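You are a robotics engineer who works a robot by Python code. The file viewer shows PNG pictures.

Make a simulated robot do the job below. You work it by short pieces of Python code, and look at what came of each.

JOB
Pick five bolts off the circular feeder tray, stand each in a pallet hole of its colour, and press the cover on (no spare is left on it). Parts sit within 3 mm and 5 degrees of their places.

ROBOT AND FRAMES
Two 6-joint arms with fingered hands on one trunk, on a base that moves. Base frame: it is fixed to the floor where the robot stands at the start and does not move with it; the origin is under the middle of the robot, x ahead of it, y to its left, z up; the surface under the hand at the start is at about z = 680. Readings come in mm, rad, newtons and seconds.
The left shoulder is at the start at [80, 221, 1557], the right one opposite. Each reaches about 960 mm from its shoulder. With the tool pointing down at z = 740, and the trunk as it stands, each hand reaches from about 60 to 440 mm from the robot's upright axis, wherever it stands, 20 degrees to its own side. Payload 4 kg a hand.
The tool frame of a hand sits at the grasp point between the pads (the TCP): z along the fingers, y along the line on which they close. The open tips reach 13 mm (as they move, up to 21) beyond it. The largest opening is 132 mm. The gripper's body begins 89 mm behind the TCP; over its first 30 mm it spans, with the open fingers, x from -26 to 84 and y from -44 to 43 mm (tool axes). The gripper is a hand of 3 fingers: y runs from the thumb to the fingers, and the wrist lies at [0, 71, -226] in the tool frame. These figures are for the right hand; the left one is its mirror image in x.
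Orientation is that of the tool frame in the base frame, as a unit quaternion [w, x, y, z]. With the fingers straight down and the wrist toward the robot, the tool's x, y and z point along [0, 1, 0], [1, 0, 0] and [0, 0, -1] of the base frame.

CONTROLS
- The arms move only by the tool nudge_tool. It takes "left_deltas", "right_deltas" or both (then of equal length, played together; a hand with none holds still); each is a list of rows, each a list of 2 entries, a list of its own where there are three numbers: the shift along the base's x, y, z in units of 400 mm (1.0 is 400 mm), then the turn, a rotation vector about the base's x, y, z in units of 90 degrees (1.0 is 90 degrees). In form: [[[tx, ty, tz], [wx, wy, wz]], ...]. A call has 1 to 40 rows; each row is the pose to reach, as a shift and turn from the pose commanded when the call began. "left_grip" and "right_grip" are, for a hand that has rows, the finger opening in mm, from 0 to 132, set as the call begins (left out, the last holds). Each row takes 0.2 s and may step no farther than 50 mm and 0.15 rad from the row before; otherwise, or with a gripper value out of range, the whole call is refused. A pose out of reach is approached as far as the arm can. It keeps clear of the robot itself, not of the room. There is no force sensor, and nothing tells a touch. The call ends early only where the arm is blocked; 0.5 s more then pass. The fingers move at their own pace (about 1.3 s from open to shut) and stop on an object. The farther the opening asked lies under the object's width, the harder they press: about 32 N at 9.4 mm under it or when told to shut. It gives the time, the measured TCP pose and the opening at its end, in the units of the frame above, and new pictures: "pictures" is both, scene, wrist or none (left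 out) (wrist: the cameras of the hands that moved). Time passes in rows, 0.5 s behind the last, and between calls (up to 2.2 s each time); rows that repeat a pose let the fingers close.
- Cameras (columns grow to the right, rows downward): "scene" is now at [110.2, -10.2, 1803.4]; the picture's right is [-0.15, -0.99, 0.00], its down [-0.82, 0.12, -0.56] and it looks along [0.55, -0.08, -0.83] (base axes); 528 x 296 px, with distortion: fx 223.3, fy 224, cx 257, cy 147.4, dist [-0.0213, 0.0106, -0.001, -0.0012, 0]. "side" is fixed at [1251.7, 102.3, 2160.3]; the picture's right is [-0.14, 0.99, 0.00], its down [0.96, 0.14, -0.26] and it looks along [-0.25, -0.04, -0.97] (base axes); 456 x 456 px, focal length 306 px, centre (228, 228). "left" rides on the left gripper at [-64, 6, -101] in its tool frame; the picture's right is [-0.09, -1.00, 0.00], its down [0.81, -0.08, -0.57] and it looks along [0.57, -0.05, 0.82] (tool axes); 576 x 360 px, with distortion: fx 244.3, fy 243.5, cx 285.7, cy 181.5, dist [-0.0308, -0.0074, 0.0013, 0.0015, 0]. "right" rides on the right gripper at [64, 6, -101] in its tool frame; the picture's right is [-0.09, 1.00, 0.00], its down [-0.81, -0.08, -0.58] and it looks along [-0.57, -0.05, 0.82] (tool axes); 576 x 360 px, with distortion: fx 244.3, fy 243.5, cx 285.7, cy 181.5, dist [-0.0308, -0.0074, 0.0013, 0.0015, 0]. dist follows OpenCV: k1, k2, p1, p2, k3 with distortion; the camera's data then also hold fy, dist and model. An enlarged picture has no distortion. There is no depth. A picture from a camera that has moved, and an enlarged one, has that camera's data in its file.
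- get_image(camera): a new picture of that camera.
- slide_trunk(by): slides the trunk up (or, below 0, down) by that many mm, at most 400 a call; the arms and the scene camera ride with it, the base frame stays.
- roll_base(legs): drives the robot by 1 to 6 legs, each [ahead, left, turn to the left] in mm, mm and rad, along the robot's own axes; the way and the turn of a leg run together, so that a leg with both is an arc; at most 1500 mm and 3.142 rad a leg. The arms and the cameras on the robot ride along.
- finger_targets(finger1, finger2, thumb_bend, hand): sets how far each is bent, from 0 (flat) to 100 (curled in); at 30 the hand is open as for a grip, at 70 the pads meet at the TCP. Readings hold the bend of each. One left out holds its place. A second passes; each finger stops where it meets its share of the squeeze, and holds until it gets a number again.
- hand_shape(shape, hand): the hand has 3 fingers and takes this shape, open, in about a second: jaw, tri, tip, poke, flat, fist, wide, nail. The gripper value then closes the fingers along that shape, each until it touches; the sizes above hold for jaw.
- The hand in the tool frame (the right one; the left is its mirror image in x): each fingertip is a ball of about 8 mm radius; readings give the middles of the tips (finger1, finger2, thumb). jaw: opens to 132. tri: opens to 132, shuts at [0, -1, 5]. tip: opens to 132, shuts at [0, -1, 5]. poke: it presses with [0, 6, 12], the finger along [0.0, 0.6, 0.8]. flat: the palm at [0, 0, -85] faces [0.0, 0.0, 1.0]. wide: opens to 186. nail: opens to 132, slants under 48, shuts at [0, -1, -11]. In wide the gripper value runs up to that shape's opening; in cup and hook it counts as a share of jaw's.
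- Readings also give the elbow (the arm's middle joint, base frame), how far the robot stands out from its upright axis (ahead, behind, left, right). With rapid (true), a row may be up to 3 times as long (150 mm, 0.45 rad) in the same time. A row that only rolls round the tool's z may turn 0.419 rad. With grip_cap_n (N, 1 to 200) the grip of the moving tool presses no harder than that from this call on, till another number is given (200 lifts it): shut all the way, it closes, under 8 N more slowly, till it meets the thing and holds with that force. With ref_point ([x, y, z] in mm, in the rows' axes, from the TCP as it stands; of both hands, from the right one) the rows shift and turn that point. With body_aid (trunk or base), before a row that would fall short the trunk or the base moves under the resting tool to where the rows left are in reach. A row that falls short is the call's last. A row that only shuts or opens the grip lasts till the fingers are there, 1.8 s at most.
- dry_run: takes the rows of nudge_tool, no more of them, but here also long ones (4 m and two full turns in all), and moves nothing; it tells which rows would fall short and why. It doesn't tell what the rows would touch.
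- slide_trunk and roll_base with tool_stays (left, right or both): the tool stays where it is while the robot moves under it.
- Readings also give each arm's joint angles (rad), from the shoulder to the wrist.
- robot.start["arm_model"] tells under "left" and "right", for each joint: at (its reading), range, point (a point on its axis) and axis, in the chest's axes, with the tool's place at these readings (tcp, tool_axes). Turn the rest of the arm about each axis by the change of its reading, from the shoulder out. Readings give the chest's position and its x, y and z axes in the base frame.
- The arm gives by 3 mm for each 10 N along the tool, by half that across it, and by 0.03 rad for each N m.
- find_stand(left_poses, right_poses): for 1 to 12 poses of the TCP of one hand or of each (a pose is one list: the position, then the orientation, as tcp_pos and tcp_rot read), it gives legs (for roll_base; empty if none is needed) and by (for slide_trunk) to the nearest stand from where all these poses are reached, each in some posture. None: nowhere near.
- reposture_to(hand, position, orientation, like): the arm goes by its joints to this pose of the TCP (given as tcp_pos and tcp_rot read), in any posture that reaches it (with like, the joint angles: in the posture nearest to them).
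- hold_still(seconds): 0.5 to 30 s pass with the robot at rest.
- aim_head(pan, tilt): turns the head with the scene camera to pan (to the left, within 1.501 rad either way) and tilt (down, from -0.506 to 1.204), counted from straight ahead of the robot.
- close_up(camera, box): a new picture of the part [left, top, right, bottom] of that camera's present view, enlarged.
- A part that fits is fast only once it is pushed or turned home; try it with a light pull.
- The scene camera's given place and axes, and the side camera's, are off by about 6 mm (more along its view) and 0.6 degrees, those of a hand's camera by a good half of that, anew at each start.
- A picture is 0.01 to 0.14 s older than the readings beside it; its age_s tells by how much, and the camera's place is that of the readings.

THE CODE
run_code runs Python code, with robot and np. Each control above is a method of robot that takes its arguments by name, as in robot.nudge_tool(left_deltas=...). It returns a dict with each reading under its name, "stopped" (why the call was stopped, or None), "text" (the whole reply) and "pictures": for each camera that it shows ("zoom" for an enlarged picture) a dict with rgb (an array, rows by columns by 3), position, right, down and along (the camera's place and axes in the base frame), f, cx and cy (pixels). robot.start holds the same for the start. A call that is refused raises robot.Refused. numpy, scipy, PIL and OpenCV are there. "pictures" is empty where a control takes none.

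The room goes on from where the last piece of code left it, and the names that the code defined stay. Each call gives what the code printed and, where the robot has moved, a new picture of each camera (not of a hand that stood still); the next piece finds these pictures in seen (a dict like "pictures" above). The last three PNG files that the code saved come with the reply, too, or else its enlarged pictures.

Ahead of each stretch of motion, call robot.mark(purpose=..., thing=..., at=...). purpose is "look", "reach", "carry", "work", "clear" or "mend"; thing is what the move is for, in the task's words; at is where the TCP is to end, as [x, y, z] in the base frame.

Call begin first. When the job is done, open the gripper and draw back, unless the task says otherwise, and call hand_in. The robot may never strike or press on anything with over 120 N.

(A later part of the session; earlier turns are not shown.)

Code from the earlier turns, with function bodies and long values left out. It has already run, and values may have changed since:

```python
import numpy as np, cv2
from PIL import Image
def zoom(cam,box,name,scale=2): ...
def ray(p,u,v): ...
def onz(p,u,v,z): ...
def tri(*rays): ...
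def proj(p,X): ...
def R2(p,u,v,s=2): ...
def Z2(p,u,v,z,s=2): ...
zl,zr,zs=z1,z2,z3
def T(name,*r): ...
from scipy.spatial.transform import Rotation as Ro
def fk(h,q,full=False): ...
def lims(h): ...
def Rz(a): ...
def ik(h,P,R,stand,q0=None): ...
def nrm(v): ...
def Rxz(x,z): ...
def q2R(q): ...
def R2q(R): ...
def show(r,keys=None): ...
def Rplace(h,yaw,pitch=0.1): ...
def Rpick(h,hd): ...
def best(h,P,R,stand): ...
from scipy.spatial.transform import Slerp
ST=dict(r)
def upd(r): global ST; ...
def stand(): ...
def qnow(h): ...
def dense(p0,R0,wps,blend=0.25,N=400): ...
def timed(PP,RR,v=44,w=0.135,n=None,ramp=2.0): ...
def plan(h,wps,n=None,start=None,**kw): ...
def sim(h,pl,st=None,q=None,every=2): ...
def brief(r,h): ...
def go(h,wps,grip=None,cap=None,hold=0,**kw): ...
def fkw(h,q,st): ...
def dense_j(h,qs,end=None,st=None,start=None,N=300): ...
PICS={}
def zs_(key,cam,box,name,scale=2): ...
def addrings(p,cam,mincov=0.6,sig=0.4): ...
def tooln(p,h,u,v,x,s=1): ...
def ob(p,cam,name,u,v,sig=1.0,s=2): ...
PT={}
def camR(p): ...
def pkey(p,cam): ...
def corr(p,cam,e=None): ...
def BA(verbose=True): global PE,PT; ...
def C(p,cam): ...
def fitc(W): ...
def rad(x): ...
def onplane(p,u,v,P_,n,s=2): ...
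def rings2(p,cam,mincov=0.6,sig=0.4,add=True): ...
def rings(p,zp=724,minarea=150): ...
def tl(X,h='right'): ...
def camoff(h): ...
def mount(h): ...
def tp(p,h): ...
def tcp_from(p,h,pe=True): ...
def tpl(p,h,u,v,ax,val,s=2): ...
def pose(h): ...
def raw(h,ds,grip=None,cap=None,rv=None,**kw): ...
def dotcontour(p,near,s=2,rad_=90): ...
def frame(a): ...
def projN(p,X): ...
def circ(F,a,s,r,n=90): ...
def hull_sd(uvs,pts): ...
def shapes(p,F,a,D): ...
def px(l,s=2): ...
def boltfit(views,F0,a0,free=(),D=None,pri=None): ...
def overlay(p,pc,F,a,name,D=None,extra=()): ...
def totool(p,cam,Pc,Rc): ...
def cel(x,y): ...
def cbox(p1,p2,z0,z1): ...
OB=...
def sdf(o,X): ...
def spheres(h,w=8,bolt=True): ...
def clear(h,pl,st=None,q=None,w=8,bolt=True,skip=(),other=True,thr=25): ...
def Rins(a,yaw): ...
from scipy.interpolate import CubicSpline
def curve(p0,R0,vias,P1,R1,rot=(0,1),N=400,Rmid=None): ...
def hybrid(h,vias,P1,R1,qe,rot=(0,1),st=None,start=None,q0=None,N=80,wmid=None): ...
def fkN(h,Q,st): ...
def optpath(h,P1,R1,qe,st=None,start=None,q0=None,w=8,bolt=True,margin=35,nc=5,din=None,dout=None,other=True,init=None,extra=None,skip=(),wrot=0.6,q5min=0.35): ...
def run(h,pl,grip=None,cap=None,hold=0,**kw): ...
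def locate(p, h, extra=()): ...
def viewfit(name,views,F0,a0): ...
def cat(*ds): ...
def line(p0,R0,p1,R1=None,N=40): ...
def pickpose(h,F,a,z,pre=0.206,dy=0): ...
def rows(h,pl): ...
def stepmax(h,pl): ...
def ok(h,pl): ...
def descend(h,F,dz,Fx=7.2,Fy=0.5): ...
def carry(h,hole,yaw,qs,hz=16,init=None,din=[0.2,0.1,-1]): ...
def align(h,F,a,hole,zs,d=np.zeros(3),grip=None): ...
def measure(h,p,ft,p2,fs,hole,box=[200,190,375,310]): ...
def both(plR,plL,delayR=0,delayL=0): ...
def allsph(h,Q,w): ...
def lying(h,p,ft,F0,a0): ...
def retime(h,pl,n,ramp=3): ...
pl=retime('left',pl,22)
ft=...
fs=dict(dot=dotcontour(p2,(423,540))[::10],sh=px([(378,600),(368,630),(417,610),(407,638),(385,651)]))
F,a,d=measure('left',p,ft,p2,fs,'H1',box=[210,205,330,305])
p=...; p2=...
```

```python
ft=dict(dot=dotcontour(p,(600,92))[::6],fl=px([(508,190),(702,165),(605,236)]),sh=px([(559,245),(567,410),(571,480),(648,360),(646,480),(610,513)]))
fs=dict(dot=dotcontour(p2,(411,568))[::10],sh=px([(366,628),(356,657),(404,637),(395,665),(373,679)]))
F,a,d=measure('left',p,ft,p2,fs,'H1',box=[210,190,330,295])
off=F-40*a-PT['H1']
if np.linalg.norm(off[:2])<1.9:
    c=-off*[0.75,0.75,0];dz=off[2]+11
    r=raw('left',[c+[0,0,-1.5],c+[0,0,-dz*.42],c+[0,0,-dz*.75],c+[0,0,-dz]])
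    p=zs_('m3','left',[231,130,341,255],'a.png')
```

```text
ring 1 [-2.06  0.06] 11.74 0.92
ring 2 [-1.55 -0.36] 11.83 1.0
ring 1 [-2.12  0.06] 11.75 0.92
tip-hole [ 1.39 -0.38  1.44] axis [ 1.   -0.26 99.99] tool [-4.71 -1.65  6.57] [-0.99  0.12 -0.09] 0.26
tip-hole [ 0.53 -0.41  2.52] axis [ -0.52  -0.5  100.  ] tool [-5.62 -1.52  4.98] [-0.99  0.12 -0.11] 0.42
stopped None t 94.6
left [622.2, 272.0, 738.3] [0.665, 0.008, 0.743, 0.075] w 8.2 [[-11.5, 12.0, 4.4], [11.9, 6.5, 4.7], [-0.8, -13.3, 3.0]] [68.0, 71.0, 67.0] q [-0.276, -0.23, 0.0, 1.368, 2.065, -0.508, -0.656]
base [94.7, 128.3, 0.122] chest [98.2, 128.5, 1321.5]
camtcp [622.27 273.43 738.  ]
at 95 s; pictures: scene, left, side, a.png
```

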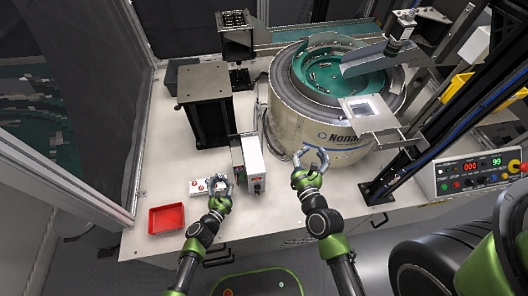

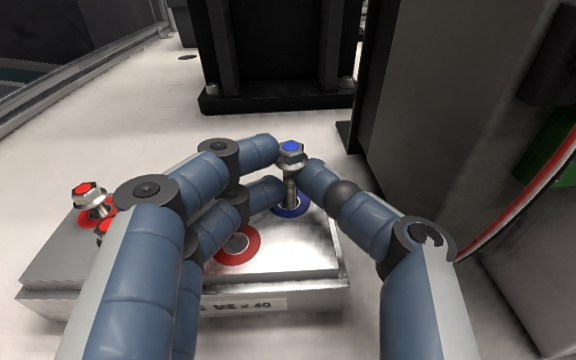

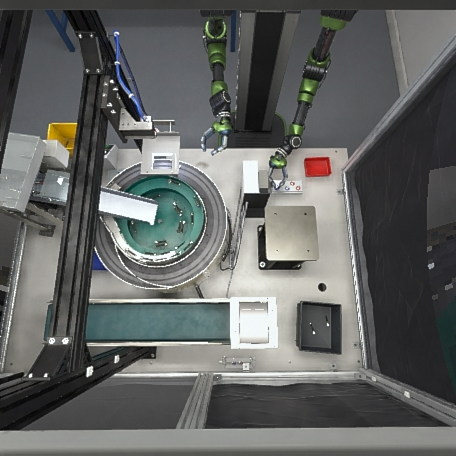

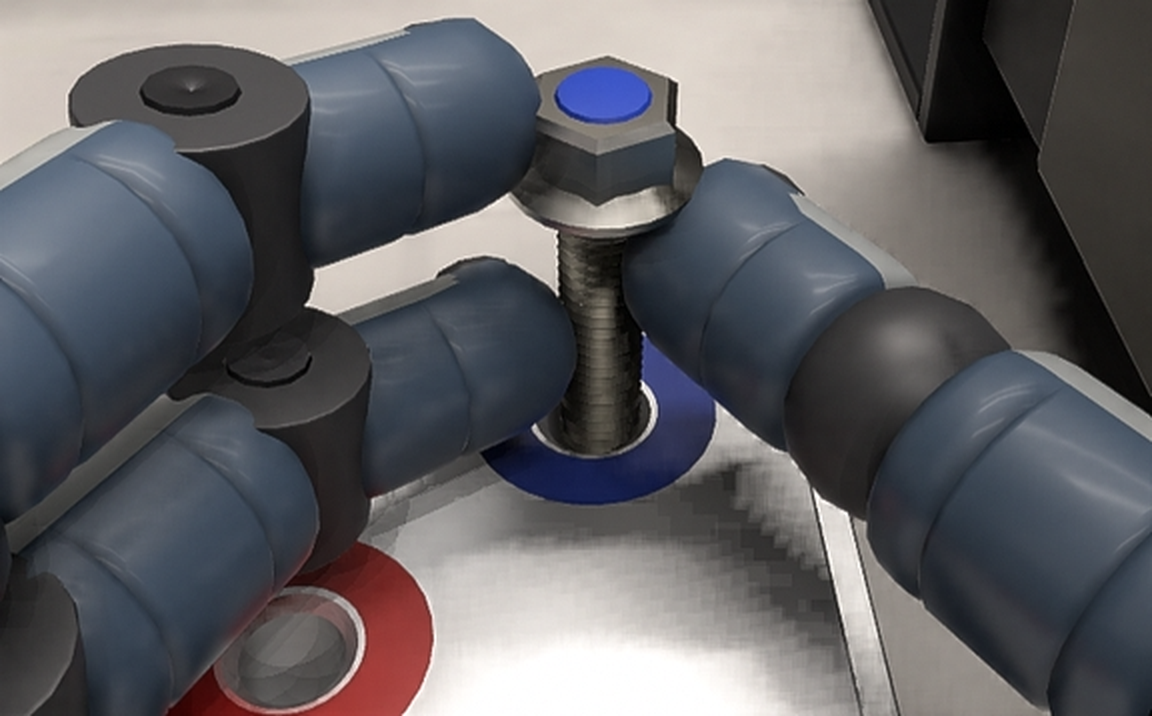

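```python
robot.mark(purpose='clear',thing='blue bolt',at=[615,285,800])
r=raw('left',[[0,0,0],[0,0,0]],grip=23)
OB['h1']=('c',PT['H1'][:2],9,PT['H1'][2]+19)
p=zs_('m4','left',[231,130,341,255],'a.png')
pv=PICS['v0'];pb=PICS['b2x']
fv=dict(dot=dotcontour(pv,(632,255))[::6],fl=px([(677,186),(665,319),(712,255)]),sh=px([(730,218),(865,209),(730,277),(865,264),(886,235)]))
fb=dict(dot=dotcontour(pb,(464,179))[::6],fl=px([(547,190),(495,251)]),sh=px([(560,195),(660,240)]))
F0_,a0_,D,e=boltfit([(corr(pv,'right'),fv),(corr(pb,'left'),fb)],np.array([706.6,-171,987.7]),nrm([-0.12,0.99,0.11]));print(F0_,a0_,e)
OB['frame']=('b',np.array([565,-400,1025.5]),np.array([cel(*PT['fc'][:2])[0],cel(*PT['fc'][:2])[1],1029]))
OB['bar']=('b',np.array([cel(*PT['barN'][:2])[0],-380,1011.9]),np.array([cel(*PT['barF'][:2])[0],cel(*PT['barF'][:2])[1],1029]))
OB['fs1']=('c',PT['fs1'][:2],4,1034);OB['feeder']=('c',np.array([944,-210]),276,979.5);OB['bowl']=('c',np.array([944,-210]),182,1019.5)
print(OB['frame'],OB['bar'])
tau=np.radians(36);hd=nrm([0.0,1,0]);up=np.array([0,0,1.])
zt=-np.sin(tau)*hd-np.cos(tau)*up;yt=np.cos(tau)*hd-np.sin(tau)*up;Rcl=np.c_[np.cross(yt,zt),yt,zt]
W=74;tipm=np.array([0,W/2+8,4.7])
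hk=F0_-7.5*nrm(a0_*[1,1,0]);hk[2]=F0_[2]+7.6
Phk=hk-Rcl@tipm;Pre=Phk+hd*26+up*22
for P_ in (Pre,Phk,Phk+[12,63,0]):
    q,e,pts=ik('left',P_,Rcl,stand(),[-0.7,0.8,1.2,-1.3,-1,-1]);print(P_,q,round(e,1))
    clear('left',(np.array([P_]),Ro.from_matrix([Rcl])),q=q,w=W,bolt=False,skip=('fs1',),thr=40)
```

```text
stopped None t 95.9
left [622.2, 271.8, 738.4] [0.665, 0.009, 0.743, 0.074] w 23.7 [[-11.8, 18.8, 5.1], [11.9, 18.5, 5.0], [0.6, -19.6, 3.8]] [63.0, 63.0, 62.0] q [-0.276, -0.23, 0.0, 1.368, 2.063, -0.508, -0.654]
base [94.7, 128.3, 0.122] chest [98.1, 128.4, 1321.5]
camtcp [622.26 273.2  738.17]
[ 706.77 -170.8   987.26] [-0.12  0.99  0.1 ] 0.3037509974614078
('b', array([ 565. , -400. , 1025.5]), array([ 726.45, -263.74, 1029.  ])) ('b', array([ 625.15, -380.  , 1011.9 ]), array([ 717.03, -281.87, 1029.  ]))
[ 707.65 -185.89 1047.11] [-0.69  0.93  0.92 -2.    1.12 -1.12] 0.0
rows 1 ikerr 0.0 maxdq 0 qend [-0.69  0.93  0.92 -2.    1.12 -1.12]
{'feeder': (29.1, 0, 0), 'frame': (5.6, 0, 0), 'bar': (20.4, 0, 0)}
[ 707.65 -211.89 1025.11] [-0.72  0.99  0.75 -1.96  1.05 -1.22] 0.0
rows 1 ikerr 0.0 maxdq 0 qend [-0.72  0.99  0.75 -1.96  1.05 -1.22]
{'feeder': (7.1, 0, 0), 'bowl': (36.6, 0, 0), 'frame': (6.6, 0, 2), 'bar': (9.5, 0, 0)}
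[ 719.65 -148.89 1025.11] [-0.63  0.88  0.95 -1.97  1.17 -1.16] 0.0
rows 1 ikerr 0.0 maxdq 0 qend [-0.63  0.88  0.95 -1.97  1.17 -1.16]
{'feeder': (7.1, 0, 0), 'frame': (11.5, 0, 10), 'bar': (11.5, 0, 10)}
at 96 s; pictures: scene, left, side, a.png
```

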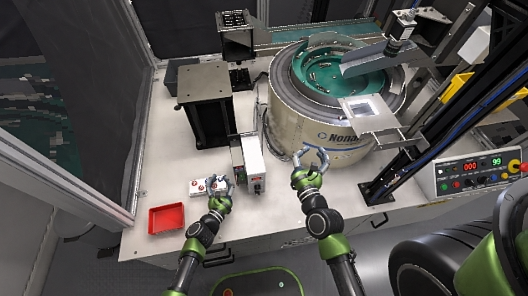

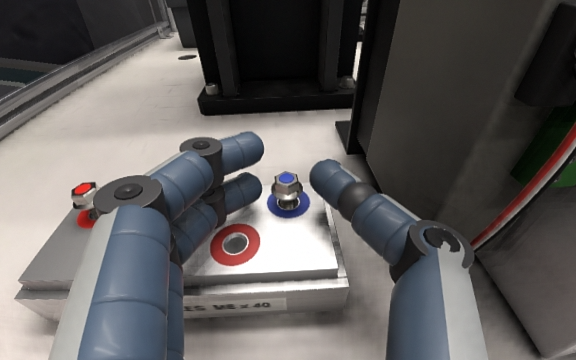

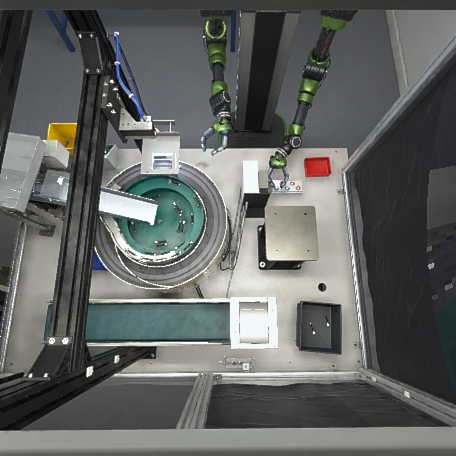

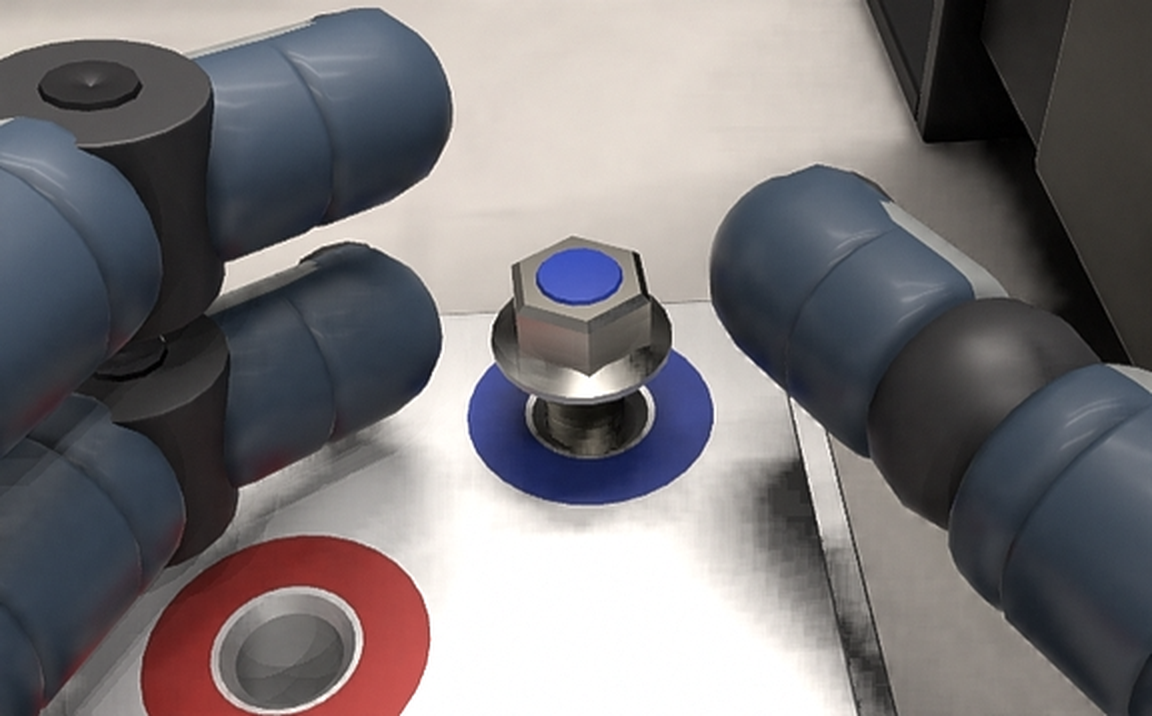

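```python
for hdv in ([0,1,0],[-0.08,1,0]):
  hd=nrm(hdv);zt=-np.sin(tau)*hd-np.cos(tau)*up;yt=np.cos(tau)*hd-np.sin(tau)*up;Rcl=np.c_[np.cross(yt,zt),yt,zt]
  Phk=hk-Rcl@tipm;Pre=Phk+hd*32+up*20
  for P_ in (Pre,Phk,Phk+[12,63,0]):
    q,e,pts=ik('right',P_,Rcl,stand(),[0,0.4,1.6,1.3,-1.6,1]);print(P_,q,round(e,1),pts[2])
    clear('right',(np.array([P_]),Ro.from_matrix([Rcl])),q=q,w=W,bolt=False,skip=('fs1',),thr=40)
print(qnow('right'))
```

```text
[ 707.65 -179.89 1045.11] [-0.05  0.51  1.69 -1.47 -1.85 -2.17] 0.0 [ 414.36  -42.22 1013.81]
rows 1 ikerr 0.0 maxdq 0 qend [-0.05  0.51  1.69 -1.47 -1.85 -2.17]
{'feeder': (27.1, 0, 0), 'frame': (11.6, 0, 5), 'bar': (26.4, 0, 5)}
[ 707.65 -211.89 1025.11] [ 0.01  0.47  1.69 -1.43 -1.8  -2.13] 0.0 [ 404.98  -56.73 1006.09]
rows 1 ikerr 0.0 maxdq 0 qend [ 0.01  0.47  1.69 -1.43 -1.8  -2.13]
{'feeder': (7.1, 0, 0), 'bowl': (36.6, 0, 5), 'frame': (6.6, 0, 7), 'bar': (9.5, 0, 5)}
[ 719.65 -148.89 1025.11] [-0.11  0.53  1.6  -1.48 -1.89 -2.08] 0.0 [ 417.31  -29.69 1017.7 ]
rows 1 ikerr 0.0 maxdq 0 qend [-0.11  0.53  1.6  -1.48 -1.89 -2.08]
{'feeder': (7.1, 0, 0), 'frame': (11.5, 0, 10), 'bar': (11.5, 0, 10)}
[ 707.78 -179.88 1045.11] [-0.06  0.48  1.75 -1.43 -1.8  -2.2 ] 0.0 [ 403.79  -43.24 1006.61]
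rows 1 ikerr 0.0 maxdq 0 qend [-0.06  0.48  1.75 -1.43 -1.8  -2.2 ]
{'feeder': (27.1, 0, 0), 'frame': (12.6, 0, 5), 'bar': (27.6, 0, 5)}
[ 710.33 -211.78 1025.11] [ 0.01  0.44  1.74 -1.39 -1.74 -2.16] 0.0 [ 395.71  -57.42 1000.23]
rows 1 ikerr 0.0 maxdq 0 qend [ 0.01  0.44  1.74 -1.39 -1.74 -2.16]
{'feeder': (7.1, 0, 0), 'bowl': (36.7, 0, 5), 'frame': (7.6, 0, 7), 'bar': (9.7, 0, 5)}
[ 722.33 -148.78 1025.11] [-0.11  0.5   1.65 -1.44 -1.83 -2.11] 0.0 [ 408.26  -30.82 1011.26]
rows 1 ikerr 0.0 maxdq 0 qend [-0.11  0.5   1.65 -1.44 -1.83 -2.11]
{'feeder': (7.1, 0, 0), 'bowl': (39.4, 0, 10), 'frame': (11.5, 0, 10), 'bar': (11.5, 0, 10)}
[-0.08 -0.6   2.25  0.69 -0.2   0.95]
at 96 s; pictures: none, as the robot has not moved
```

```python
zrc=corr(zr,'right');cvc=corr(PICS['cov1'],'right')
sK=zs_('sK','side',[85,140,145,200],'a.png');sKc=corr(sK,'side')
sL=zs_('sL','scene',[340,60,528,230],'b.png');sLc=corr(sL,'scene')
pairs={'top near +x':((574,277),(403,378)),'bot near +x':((565,236),(367,437)),'top far +x':((635,420),(578,173)),'top far -x':((539,443),(803,250)),'knob far +x':((579,406),(627,238)),'knob far -x':((557,412),(682,251)),'knob nearbot +x':((558,347),(566,324)),'knob nearbot -x':((536,351),(616,346))}
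for k,(a,b) in pairs.items(): print(k,*tri(R2(zrc,*a),R2(cvc,*b)))
print(Z2(zrc,463,265,680),Z2(zrc,565,236,680),Z2(cvc,367,437,680))
Image.fromarray(zr['rgb']).crop((200,100,360,240)).resize((1120,980),Image.LANCZOS).save('c.png')
```

```text
top near +x [ 666.54 -423.63  713.38] [2.04, 2.04]
bot near +x [ 666.64 -423.39  684.18] [1.5, 1.5]
top far +x [ 710.11 -561.59  717.93] [0.12, 0.12]
top far -x [ 650.06 -584.18  716.32] [0.96, 0.96]
knob far +x [ 669.51 -514.38  734.82] [1.36, 1.36]
knob far -x [ 656.4  -517.38  736.91] [0.73, 0.73]
knob nearbot +x [ 659.27 -483.47  716.57] [0.7, 0.7]
knob nearbot -x [ 646.82 -489.7   714.25] [0.59, 0.59]
[ 607.16 -450.7   680.  ] [ 667.75 -430.24  680.  ] [ 668.05 -425.78  680.  ]
at 96 s; pictures: a.png, b.png, c.png
```

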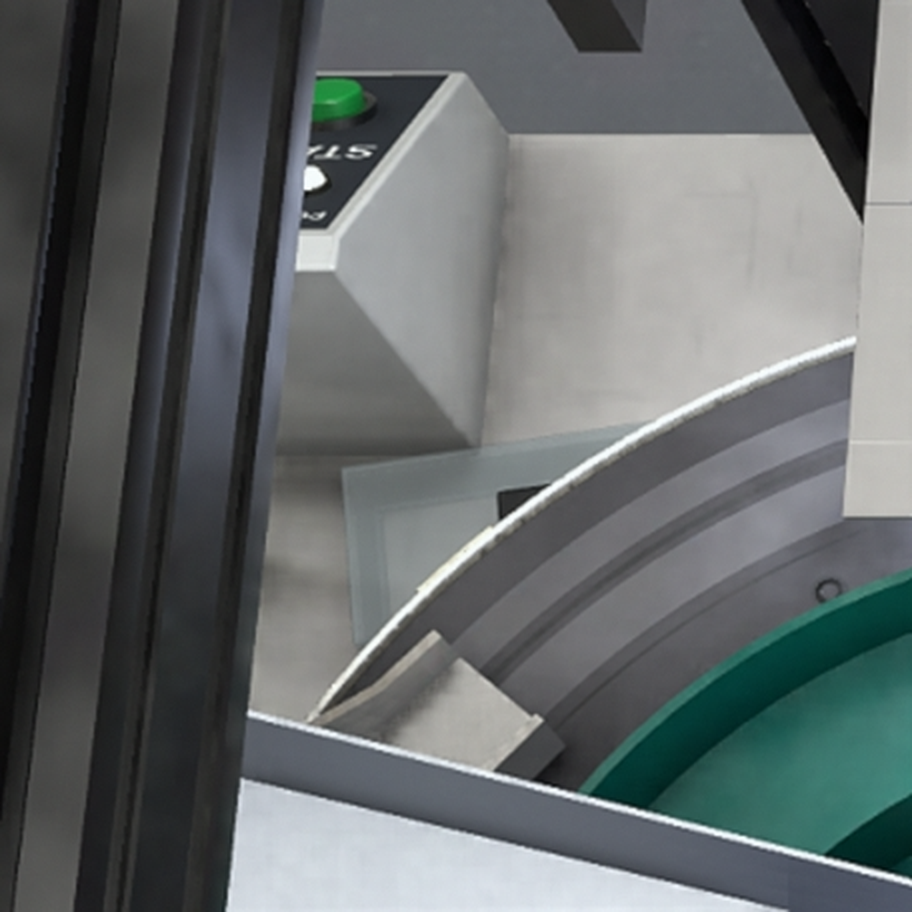

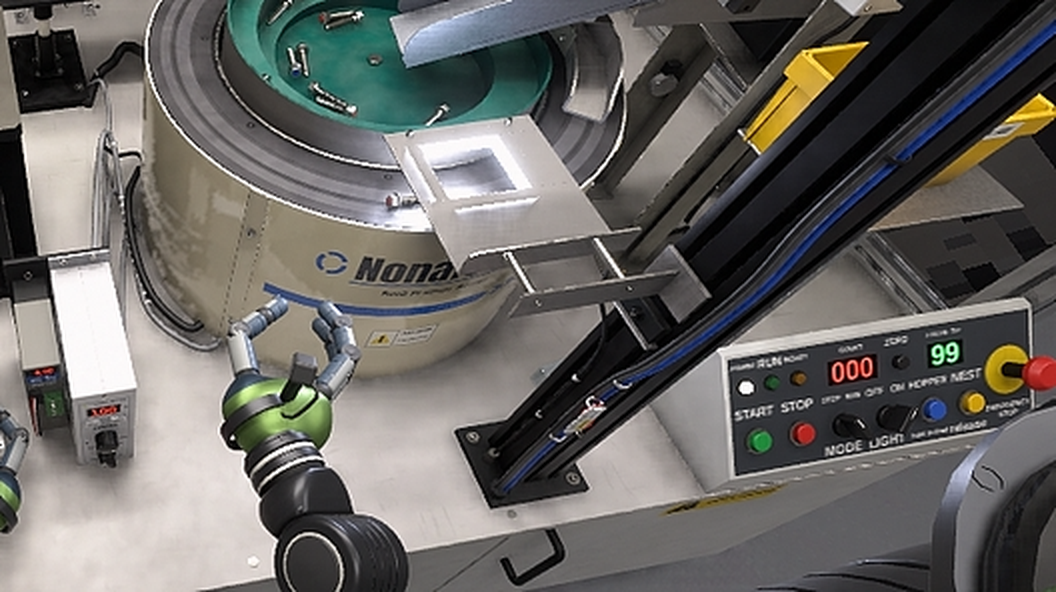

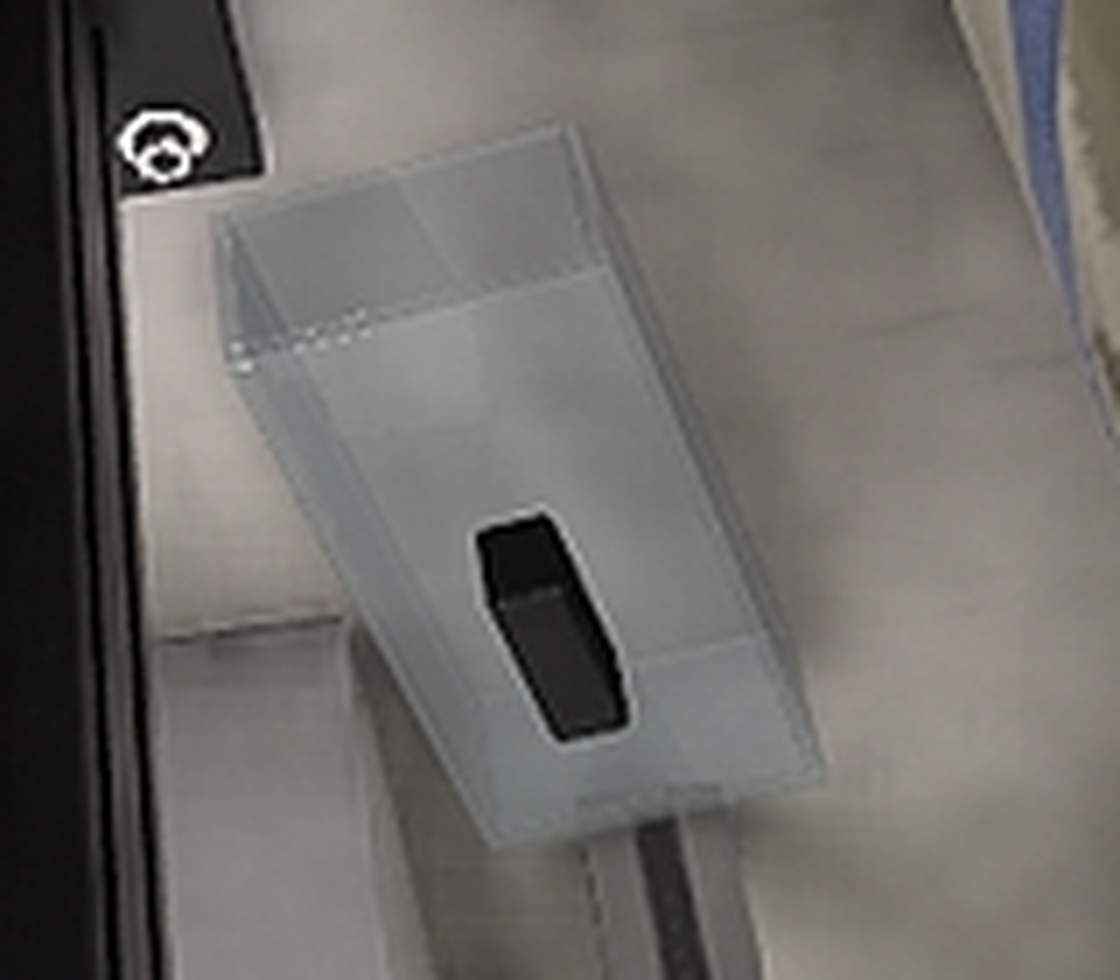

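```python
hd=nrm([-0.08,1,0]);zt=-np.sin(tau)*hd-np.cos(tau)*up;yt=np.cos(tau)*hd-np.sin(tau)*up;Rcl=np.c_[np.cross(yt,zt),yt,zt]
Phk=hk-Rcl@tipm;Pre=Phk+hd*34+up*20
qe,e,pts=ik('right',Pre,Rcl,stand(),[-0.05,0.5,1.7,1.7,1.8,0.96]);print(qe,e)
OB['fbrk']=cbox((550,-188),(612,-330),1015,1085)
dn=optpath('right',Pre,Rcl,qe,w=74,bolt=False,din=-hd*0.85-up*0.5,q5min=0.0,skip=('fs1',),margin=30)
pl=timed(*dn);print(pl[0][::2].round(0));Q=clear('right',pl,w=74,bolt=False,thr=45,skip=('fs1',));print(Q)
print(robot.dry_run(right_deltas=rows('right',pl))['text'])
```

```text
[-0.06  0.48  1.75  1.7   1.8   0.94] 2.1730106978155537e-13
[[ 599.  -66.  959.]
 [ 611.  -78.  972.]
 [ 624.  -90.  988.]
 [ 637. -101. 1004.]
 [ 647. -110. 1020.]
 [ 657. -117. 1036.]
 [ 667. -124. 1050.]
 [ 681. -132. 1058.]
 [ 696. -145. 1058.]
 [ 707. -172. 1048.]]
rows 20 ikerr 0.0 maxdq [0.05 0.08 0.05 0.08 0.14 0.04] qend [-0.06  0.48  1.75  1.7   1.8   0.94]
{'feeder': (27.1, 19, 0), 'frame': (14.3, 19, 5), 'bar': (29.6, 19, 5)}
[[-0.08 -0.59  2.24  0.75 -0.17  0.91]
 [-0.1  -0.57  2.21  0.81 -0.06  0.9 ]
 [-0.14 -0.54  2.18  0.89  0.08  0.88]
 [-0.17 -0.5   2.14  0.97  0.22  0.86]
 [-0.21 -0.45  2.12  1.05  0.36  0.85]
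 [-0.25 -0.4   2.1   1.12  0.49  0.83]
 [-0.28 -0.34  2.08  1.19  0.62  0.81]
 [-0.3  -0.28  2.06  1.24  0.74  0.8 ]
 [-0.32 -0.21  2.05  1.3   0.86  0.78]
 [-0.33 -0.14  2.03  1.34  0.97  0.77]
 [-0.33 -0.07  2.02  1.38  1.08  0.76]
 [-0.32  0.01  2.    1.42  1.18  0.76]
 [-0.31  0.08  1.98  1.46  1.28  0.76]
 [-0.29  0.16  1.96  1.49  1.38  0.77]
 [-0.26  0.24  1.92  1.53  1.47  0.78]
 [-0.22  0.31  1.88  1.57  1.56  0.81]
 [-0.18  0.38  1.84  1.61  1.65  0.84]
 [-0.13  0.44  1.8   1.65  1.73  0.88]
 [-0.08  0.47  1.76  1.69  1.78  0.92]
 [-0.06  0.48  1.75  1.7   1.8   0.94]]
right hand would fall short: row 3 (row 3: the arm can't take that pose from this posture; short by 9.0 mm and 0.105 rad; another posture of the arm reaches the last pose; with body_aid the robot looks for a place from which the rows are in reach)
right fingertips at the last pose, as now bent (base frame): [[694.0, -165.0, 1032.0], [718.0, -163.0, 1032.0], [709.0, -198.0, 1057.0]]
at 96 s; pictures: scene, side
```

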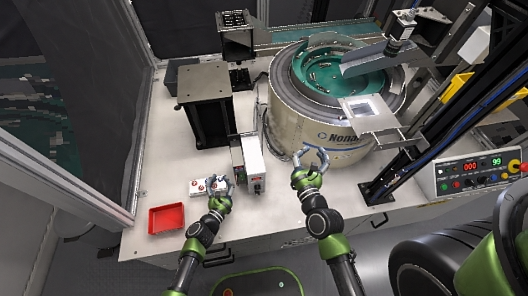

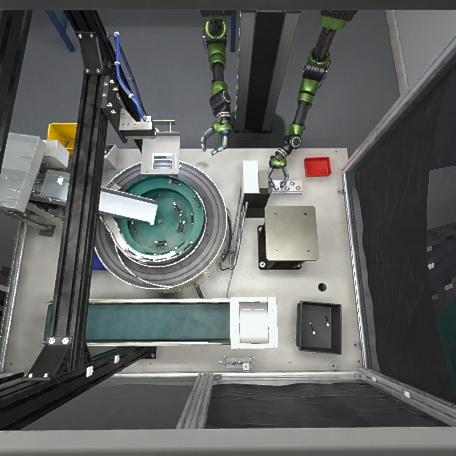

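```python
def jl(h,qa,qb,n=12):
    Q_=np.linspace(qa,qb,n);P,R,_=fkN(h,Q_,stand());return P,Ro.from_matrix(R)
k=13;Pm,Rm=pl[0][k],pl[1][k].as_matrix();qm=Q[k]
j=jl('right',qnow('right'),qm);print(j[0].round(0));clear('right',j,w=27,bolt=False,thr=70,skip=('fs1',))
print(Pm,qm)
```

```text
[[ 596.  -63.  959.]
 [ 618.  -71.  991.]
 [ 635.  -81. 1020.]
 [ 647.  -94. 1044.]
 [ 656. -107. 1063.]
 [ 662. -120. 1076.]
 [ 667. -132. 1083.]
 [ 670. -141. 1085.]
 [ 672. -146. 1082.]
 [ 673. -146. 1075.]
 [ 674. -140. 1066.]
 [ 673. -128. 1055.]]
rows 12 ikerr 0.0 maxdq [0.02 0.07 0.03 0.07 0.14 0.02] qend [-0.29  0.16  1.96  1.49  1.38  0.77]
{'feeder': (44.2, 11, 6), 'frame': (24.5, 10, 0), 'fbrk': (47.2, 6, 2), 'bar': (38.1, 9, 0)}
[ 673.48 -128.09 1054.87] [-0.29  0.16  1.96  1.49  1.38  0.77]
at 96 s; pictures: none, as the robot has not moved
```

```python
k=6;Pm,Rm=pl[0][k],pl[1][k].as_matrix();qm=Q[k]
j=jl('right',qnow('right'),qm);clear('right',j,w=27,bolt=False,thr=70,skip=('fs1',))
robot.mark(purpose='reach',thing='red bolt under the light frame',at=Phk.round(0).tolist())
r=upd(robot.reposture_to(hand='right',position=Pm.tolist(),orientation=[float(x) for x in R2q(Rm)],like=[float(x) for x in np.insert(qm,2,0)]));brief(r,'right');print(r['text'][:300])
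```

```text
rows 12 ikerr 0.0 maxdq [0.02 0.02 0.02 0.04 0.07 0.01] qend [-0.28 -0.34  2.08  1.19  0.62  0.81]
{'feeder': (43.0, 11, 5), 'frame': (52.2, 11, 0), 'fbrk': (60.0, 11, 1), 'bar': (69.9, 11, 0)}
stopped None t 98.6
right [636.9, -101.6, 1003.7] [0.037, 0.548, -0.484, 0.681] w 26.6 [[12.0, 19.4, 5.1], [-11.4, 20.2, 4.2], [0.2, -21.7, 4.1]] [63.0, 63.0, 62.0] q [-0.284, -0.346, 0.0, 2.084, 1.194, 0.621, 0.801]
base [94.7, 128.3, 0.122] chest [98.6, 128.5, 1321.5]
time_s: 98.6
left_tcp_pos: [622.5, 271.9, 738.2]
left_tcp_rot: [0.664, 0.009, 0.744, 0.074]
left_grip_width: 23.9
left_shape: jaw
left_bend: [63.0, 63.0, 62.0]
left_fingertips: [[-11.8, 18.8, 5.1], [11.7, 20.1, 7.1], [0.6, -19.6, 3.8]]
left_joint angles: [-0.276, -0.23, 0.0, 1.368, 2.063, -0.506, -0
at 99 s; pictures: scene, right, side
```

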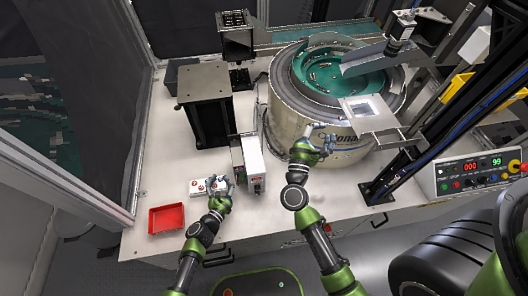

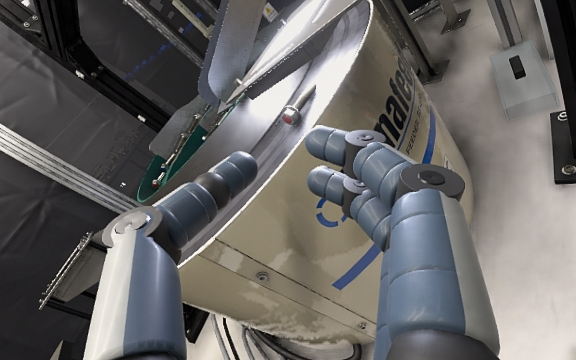

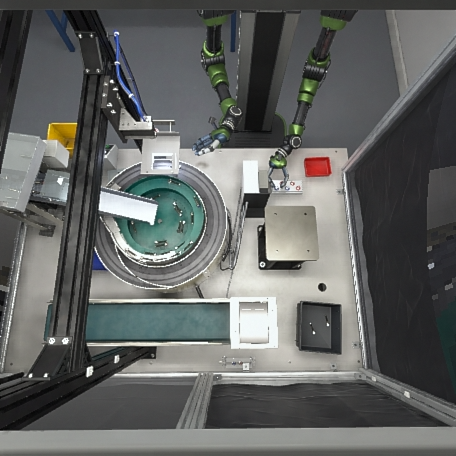

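```python
cov2=zs_('cov2','right',[470,20,576,135],'c.png')
dn=optpath('right',Pre,Rcl,qe,w=74,bolt=False,din=-hd*0.85-up*0.5,skip=('fs1',),margin=30)
pl=timed(*dn);print(pl[0][::2].round(0));Q=clear('right',pl,w=74,bolt=False,thr=45,skip=('fs1',))
if ok('right',pl):
    r=run('right',pl,grip=74)
    p=zs_('c0','right',[300,70,480,250],'a.png');p2=zs_('c0s','scene',[325,85,385,135],'b.png')
```

```text
[[ 637. -102. 1006.]
 [ 646. -109. 1018.]
 [ 656. -116. 1032.]
 [ 664. -121. 1046.]
 [ 675. -128. 1055.]
 [ 688. -137. 1059.]
 [ 702. -153. 1056.]
 [ 708. -178. 1045.]]
rows 15 ikerr 0.0 maxdq [0.05 0.07 0.04 0.05 0.11 0.04] qend [-0.06  0.48  1.75  1.7   1.8   0.94]
{'feeder': (27.1, 14, 0), 'frame': (14.3, 14, 5), 'bar': (29.6, 14, 5)}
every row is in reach
stopped None t 101.9
right [706.8, -176.8, 1045.8] [0.013, -0.036, 0.95, -0.31] w 72.7 [[12.4, 44.9, 5.4], [-11.6, 45.2, 5.2], [-0.3, -45.3, 4.1]] [48.0, 48.0, 48.0] q [-0.066, 0.473, 0.0, 1.766, 1.695, 1.806, 0.935]
base [94.7, 128.3, 0.122] chest [99.1, 128.4, 1322.3]
camtcp [ 706.72 -177.65 1044.74] target [ 707.62 -177.89 1045.11]
at 102 s; pictures: scene, right, side, c.png, a.png, b.png
```

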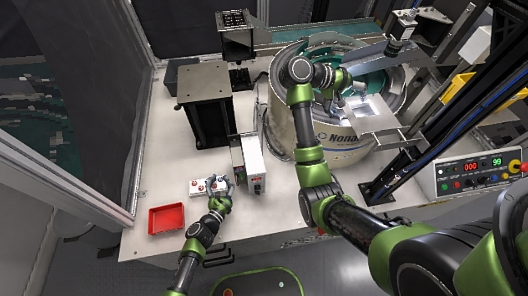

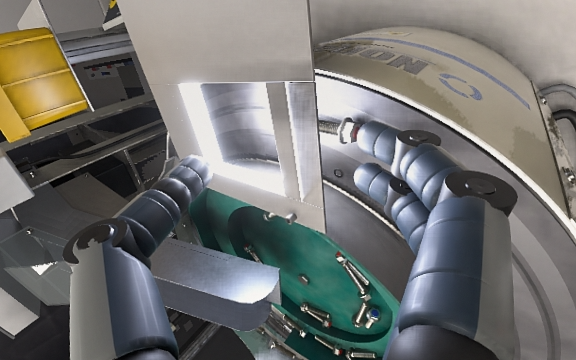

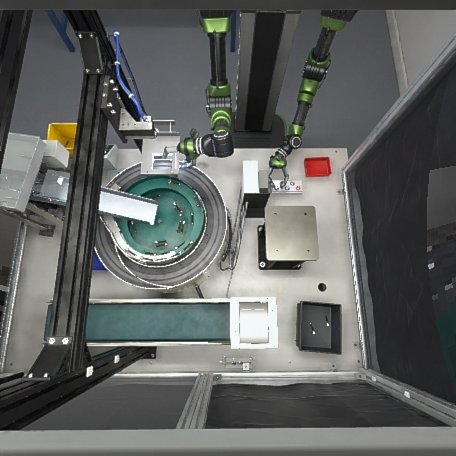

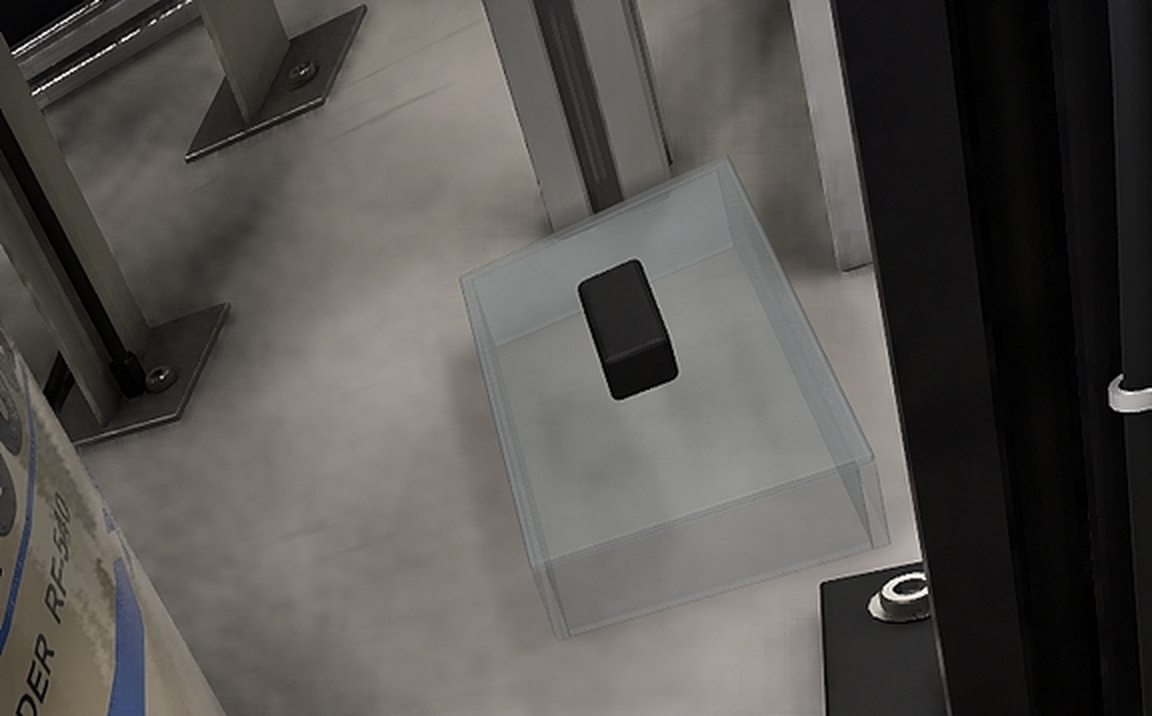

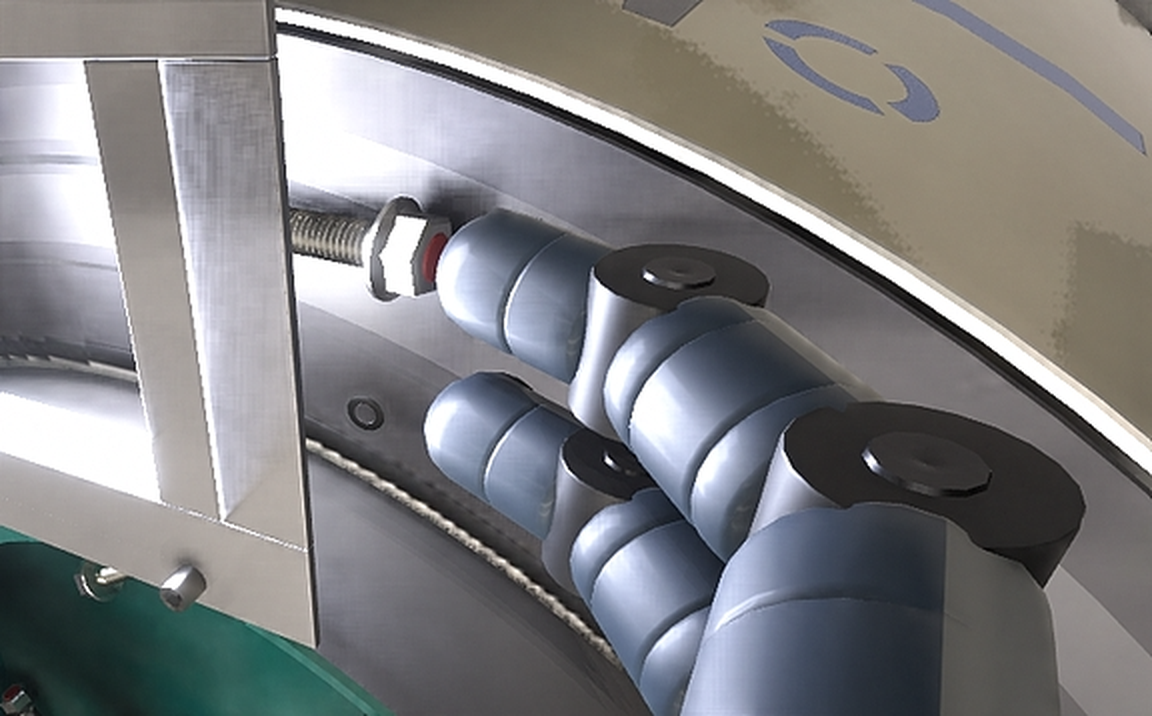

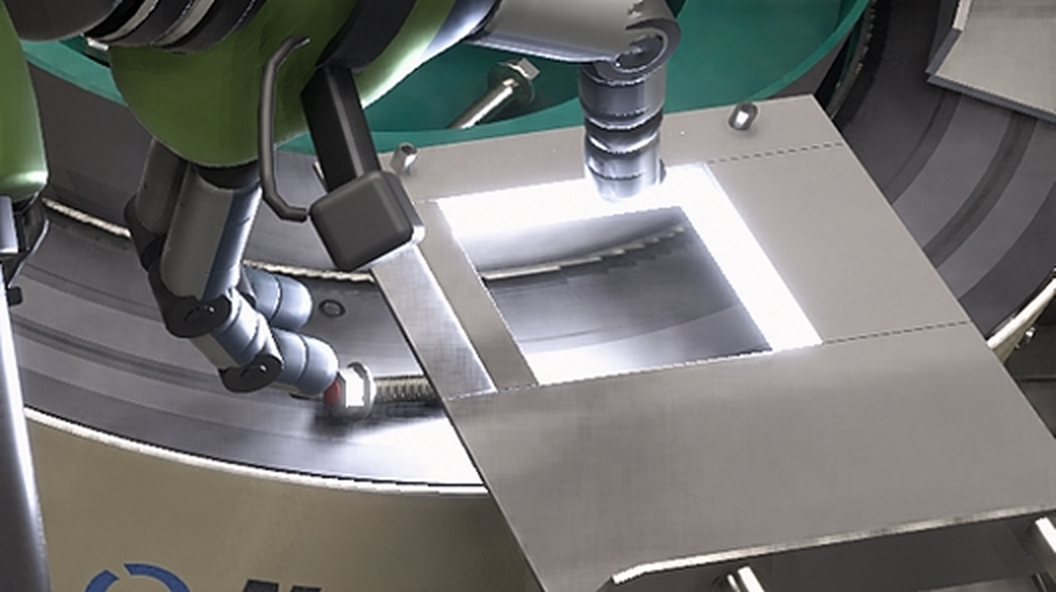

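```python
pc=corr(p,'right');print('pred rs1',proj(pc,PT['rs1'])*2+.5,'fc',proj(pc,PT['fc'])*2+.5)
ft=dict(fl=px([(405,197),(385,301),(363,255)]),sh=px([(300,210),(360,219),(300,250),(355,263)]),dot=px([(421,268),(438,233),(428,281)]))
Fz,az,D,e=boltfit([(pc,ft)],F0_,a0_,pri=lambda F,a,d:np.r_[(F[2]-987.4)*1.5,(a[2]-0.11)*100]);print(Fz,az,e,F0_)
P_,R_=pose('right');tips=np.array(ST['right_fingertips'])@R_.T+P_;print(tips)
for nm,u,v,x in [('f1',490,262,12),('DIP',680,271,22),('PIP',927,460,24)]:
    t_=tpl(p,'right',u,v,0,x);print(nm,t_,P_+R_@t_)
print('hk',hk)
```

```text
pred rs1 [368.75 414.6 ] fc [321.83 650.96]
[ 706.92 -171.54  987.07] [-0.11  0.99  0.11] 0.8993904873335145 [ 706.77 -170.8   987.26]
[[ 691.96 -145.6  1013.86]
 [ 715.86 -143.44 1013.9 ]
 [ 709.88 -216.52 1068.16]]
f1 [12.   43.94  8.65] [ 692.56 -148.25 1011.8 ]
DIP [ 22.    53.44 -17.63] [ 680.82 -125.9  1027.4 ]
PIP [ 24.    54.07 -51.16] [ 677.24 -105.81 1054.09]
hk [ 707.65 -178.25  994.86]
at 102 s; pictures: none, as the robot has not moved
```

```python
robot.mark(purpose='work',thing='red bolt under the light frame',at=(Phk+[12,63,0]).round(0).tolist())
r=raw('right',[[1.2,-6,-3.5],[2.6,-16,-8.5],[3.6,-25,-12.3],[3.8,-31,-15],[3.8,-33.5,-17.8],[3.8,-33.5,-19.8]])
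p=zs_('c1','right',[300,70,480,250],'a.png');p2=zs_('c1s','scene',[325,85,385,135],'b.png');p3=zs_('c1d','side',[160,150,200,190],'c.png')
```

```text
stopped None t 103.7
right [712.3, -209.7, 1028.3] [0.014, -0.037, 0.95, -0.308] w 71.4 [[12.5, 43.0, 5.2], [-11.8, 42.7, 4.8], [-0.3, -45.3, 4.1]] [49.0, 49.0, 48.0] q [0.003, 0.449, 0.0, 1.749, 1.749, 1.745, 0.97]
base [94.7, 128.3, 0.122] chest [96.8, 129.9, 1322.4]
camtcp [ 710.71 -211.39 1028.91]
at 104 s; pictures: scene, right, side, a.png, b.png, c.png
```

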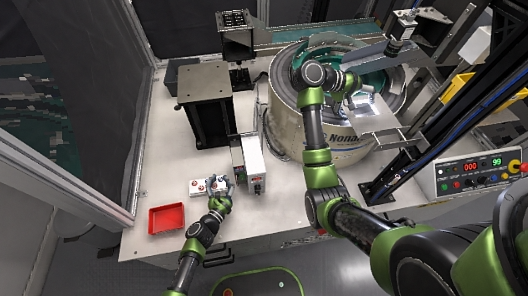

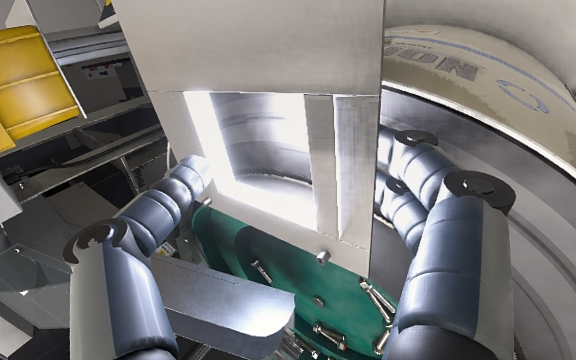

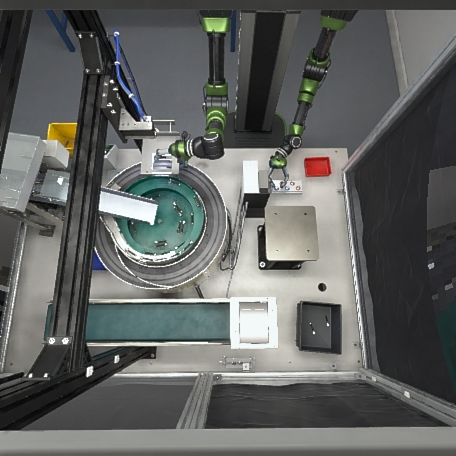

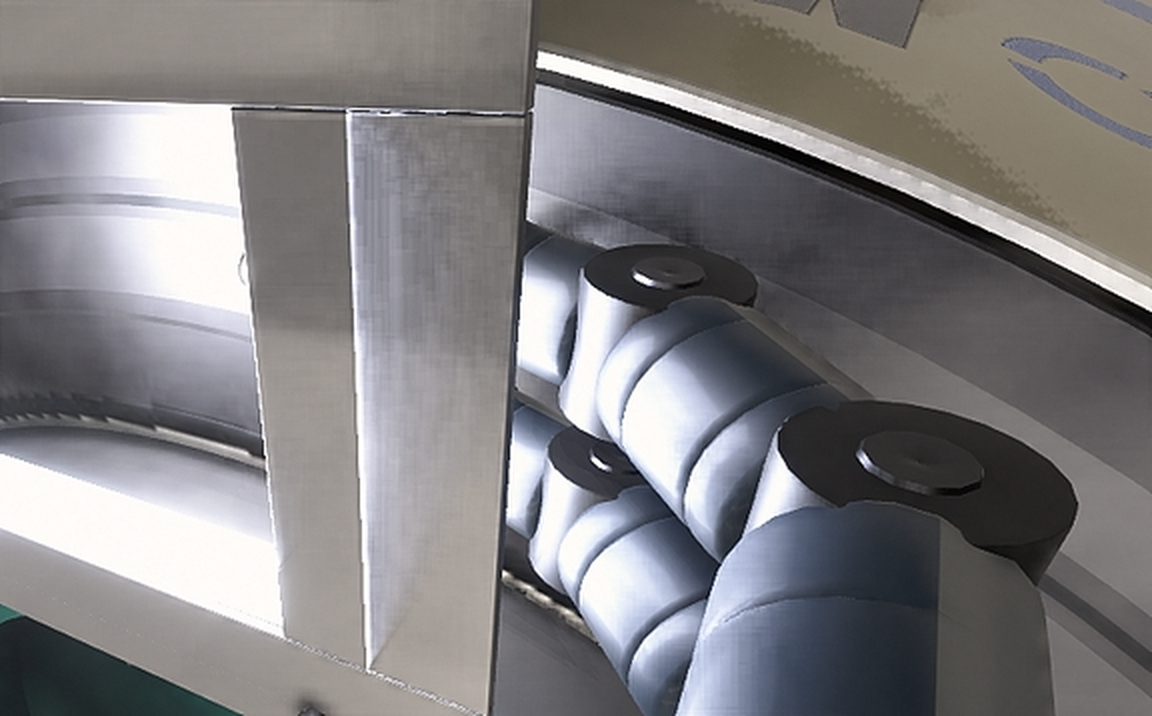

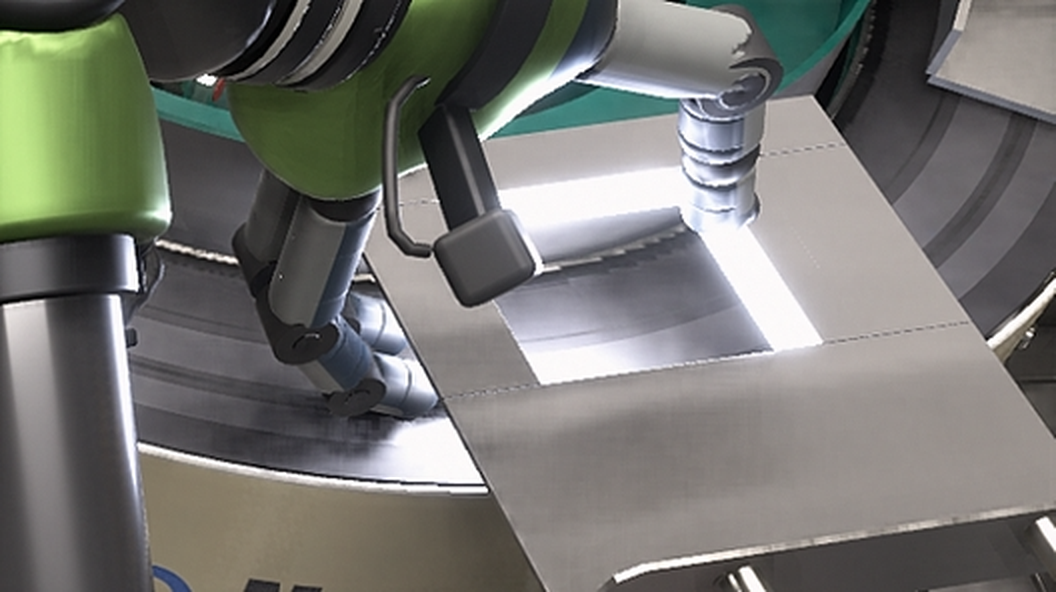

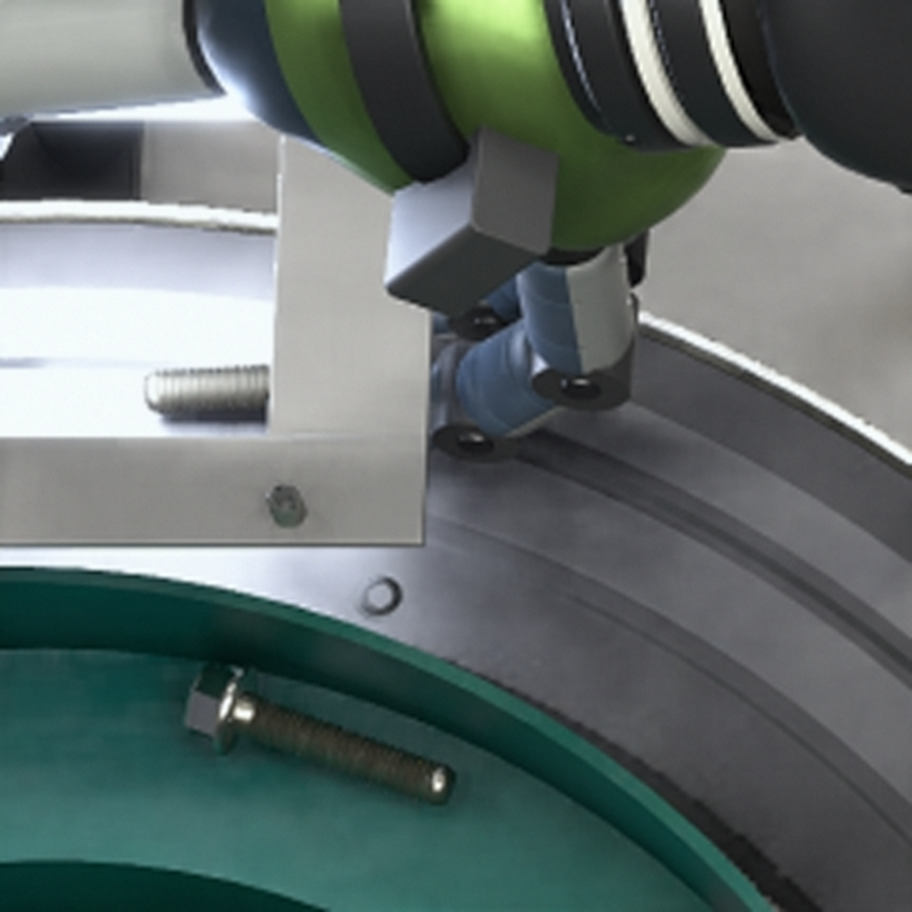

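```python
print('tip now',Z2(corr(p3,'side'),146,392,983.3),'before',F0_-40*a0_)
r=raw('right',[[0,3,1.5],[0,10,2],[0.5,18,2],[1,25,2]])
p=zs_('c2','right',[300,70,480,250],'a.png');p2=zs_('c2s','scene',[325,85,385,135],'b.png');p3=zs_('c2d','side',[160,150,200,190],'c.png')
```

```text
tip now [ 714.27 -223.58  983.3 ] before [ 711.44 -210.3   983.06]
stopped None t 104.9
right [712.1, -186.4, 1027.7] [0.012, -0.036, 0.95, -0.31] w 74.8 [[11.9, 46.0, 3.8], [-12.5, 45.4, 6.6], [-0.3, -45.3, 4.1]] [47.0, 47.0, 48.0] q [-0.047, 0.452, 0.0, 1.733, 1.717, 1.78, 0.986]
base [94.7, 128.3, 0.122] chest [99.1, 128.6, 1322.5]
camtcp [ 712.61 -186.5  1026.68]
at 105 s; pictures: scene, right, side, a.png, b.png, c.png
```

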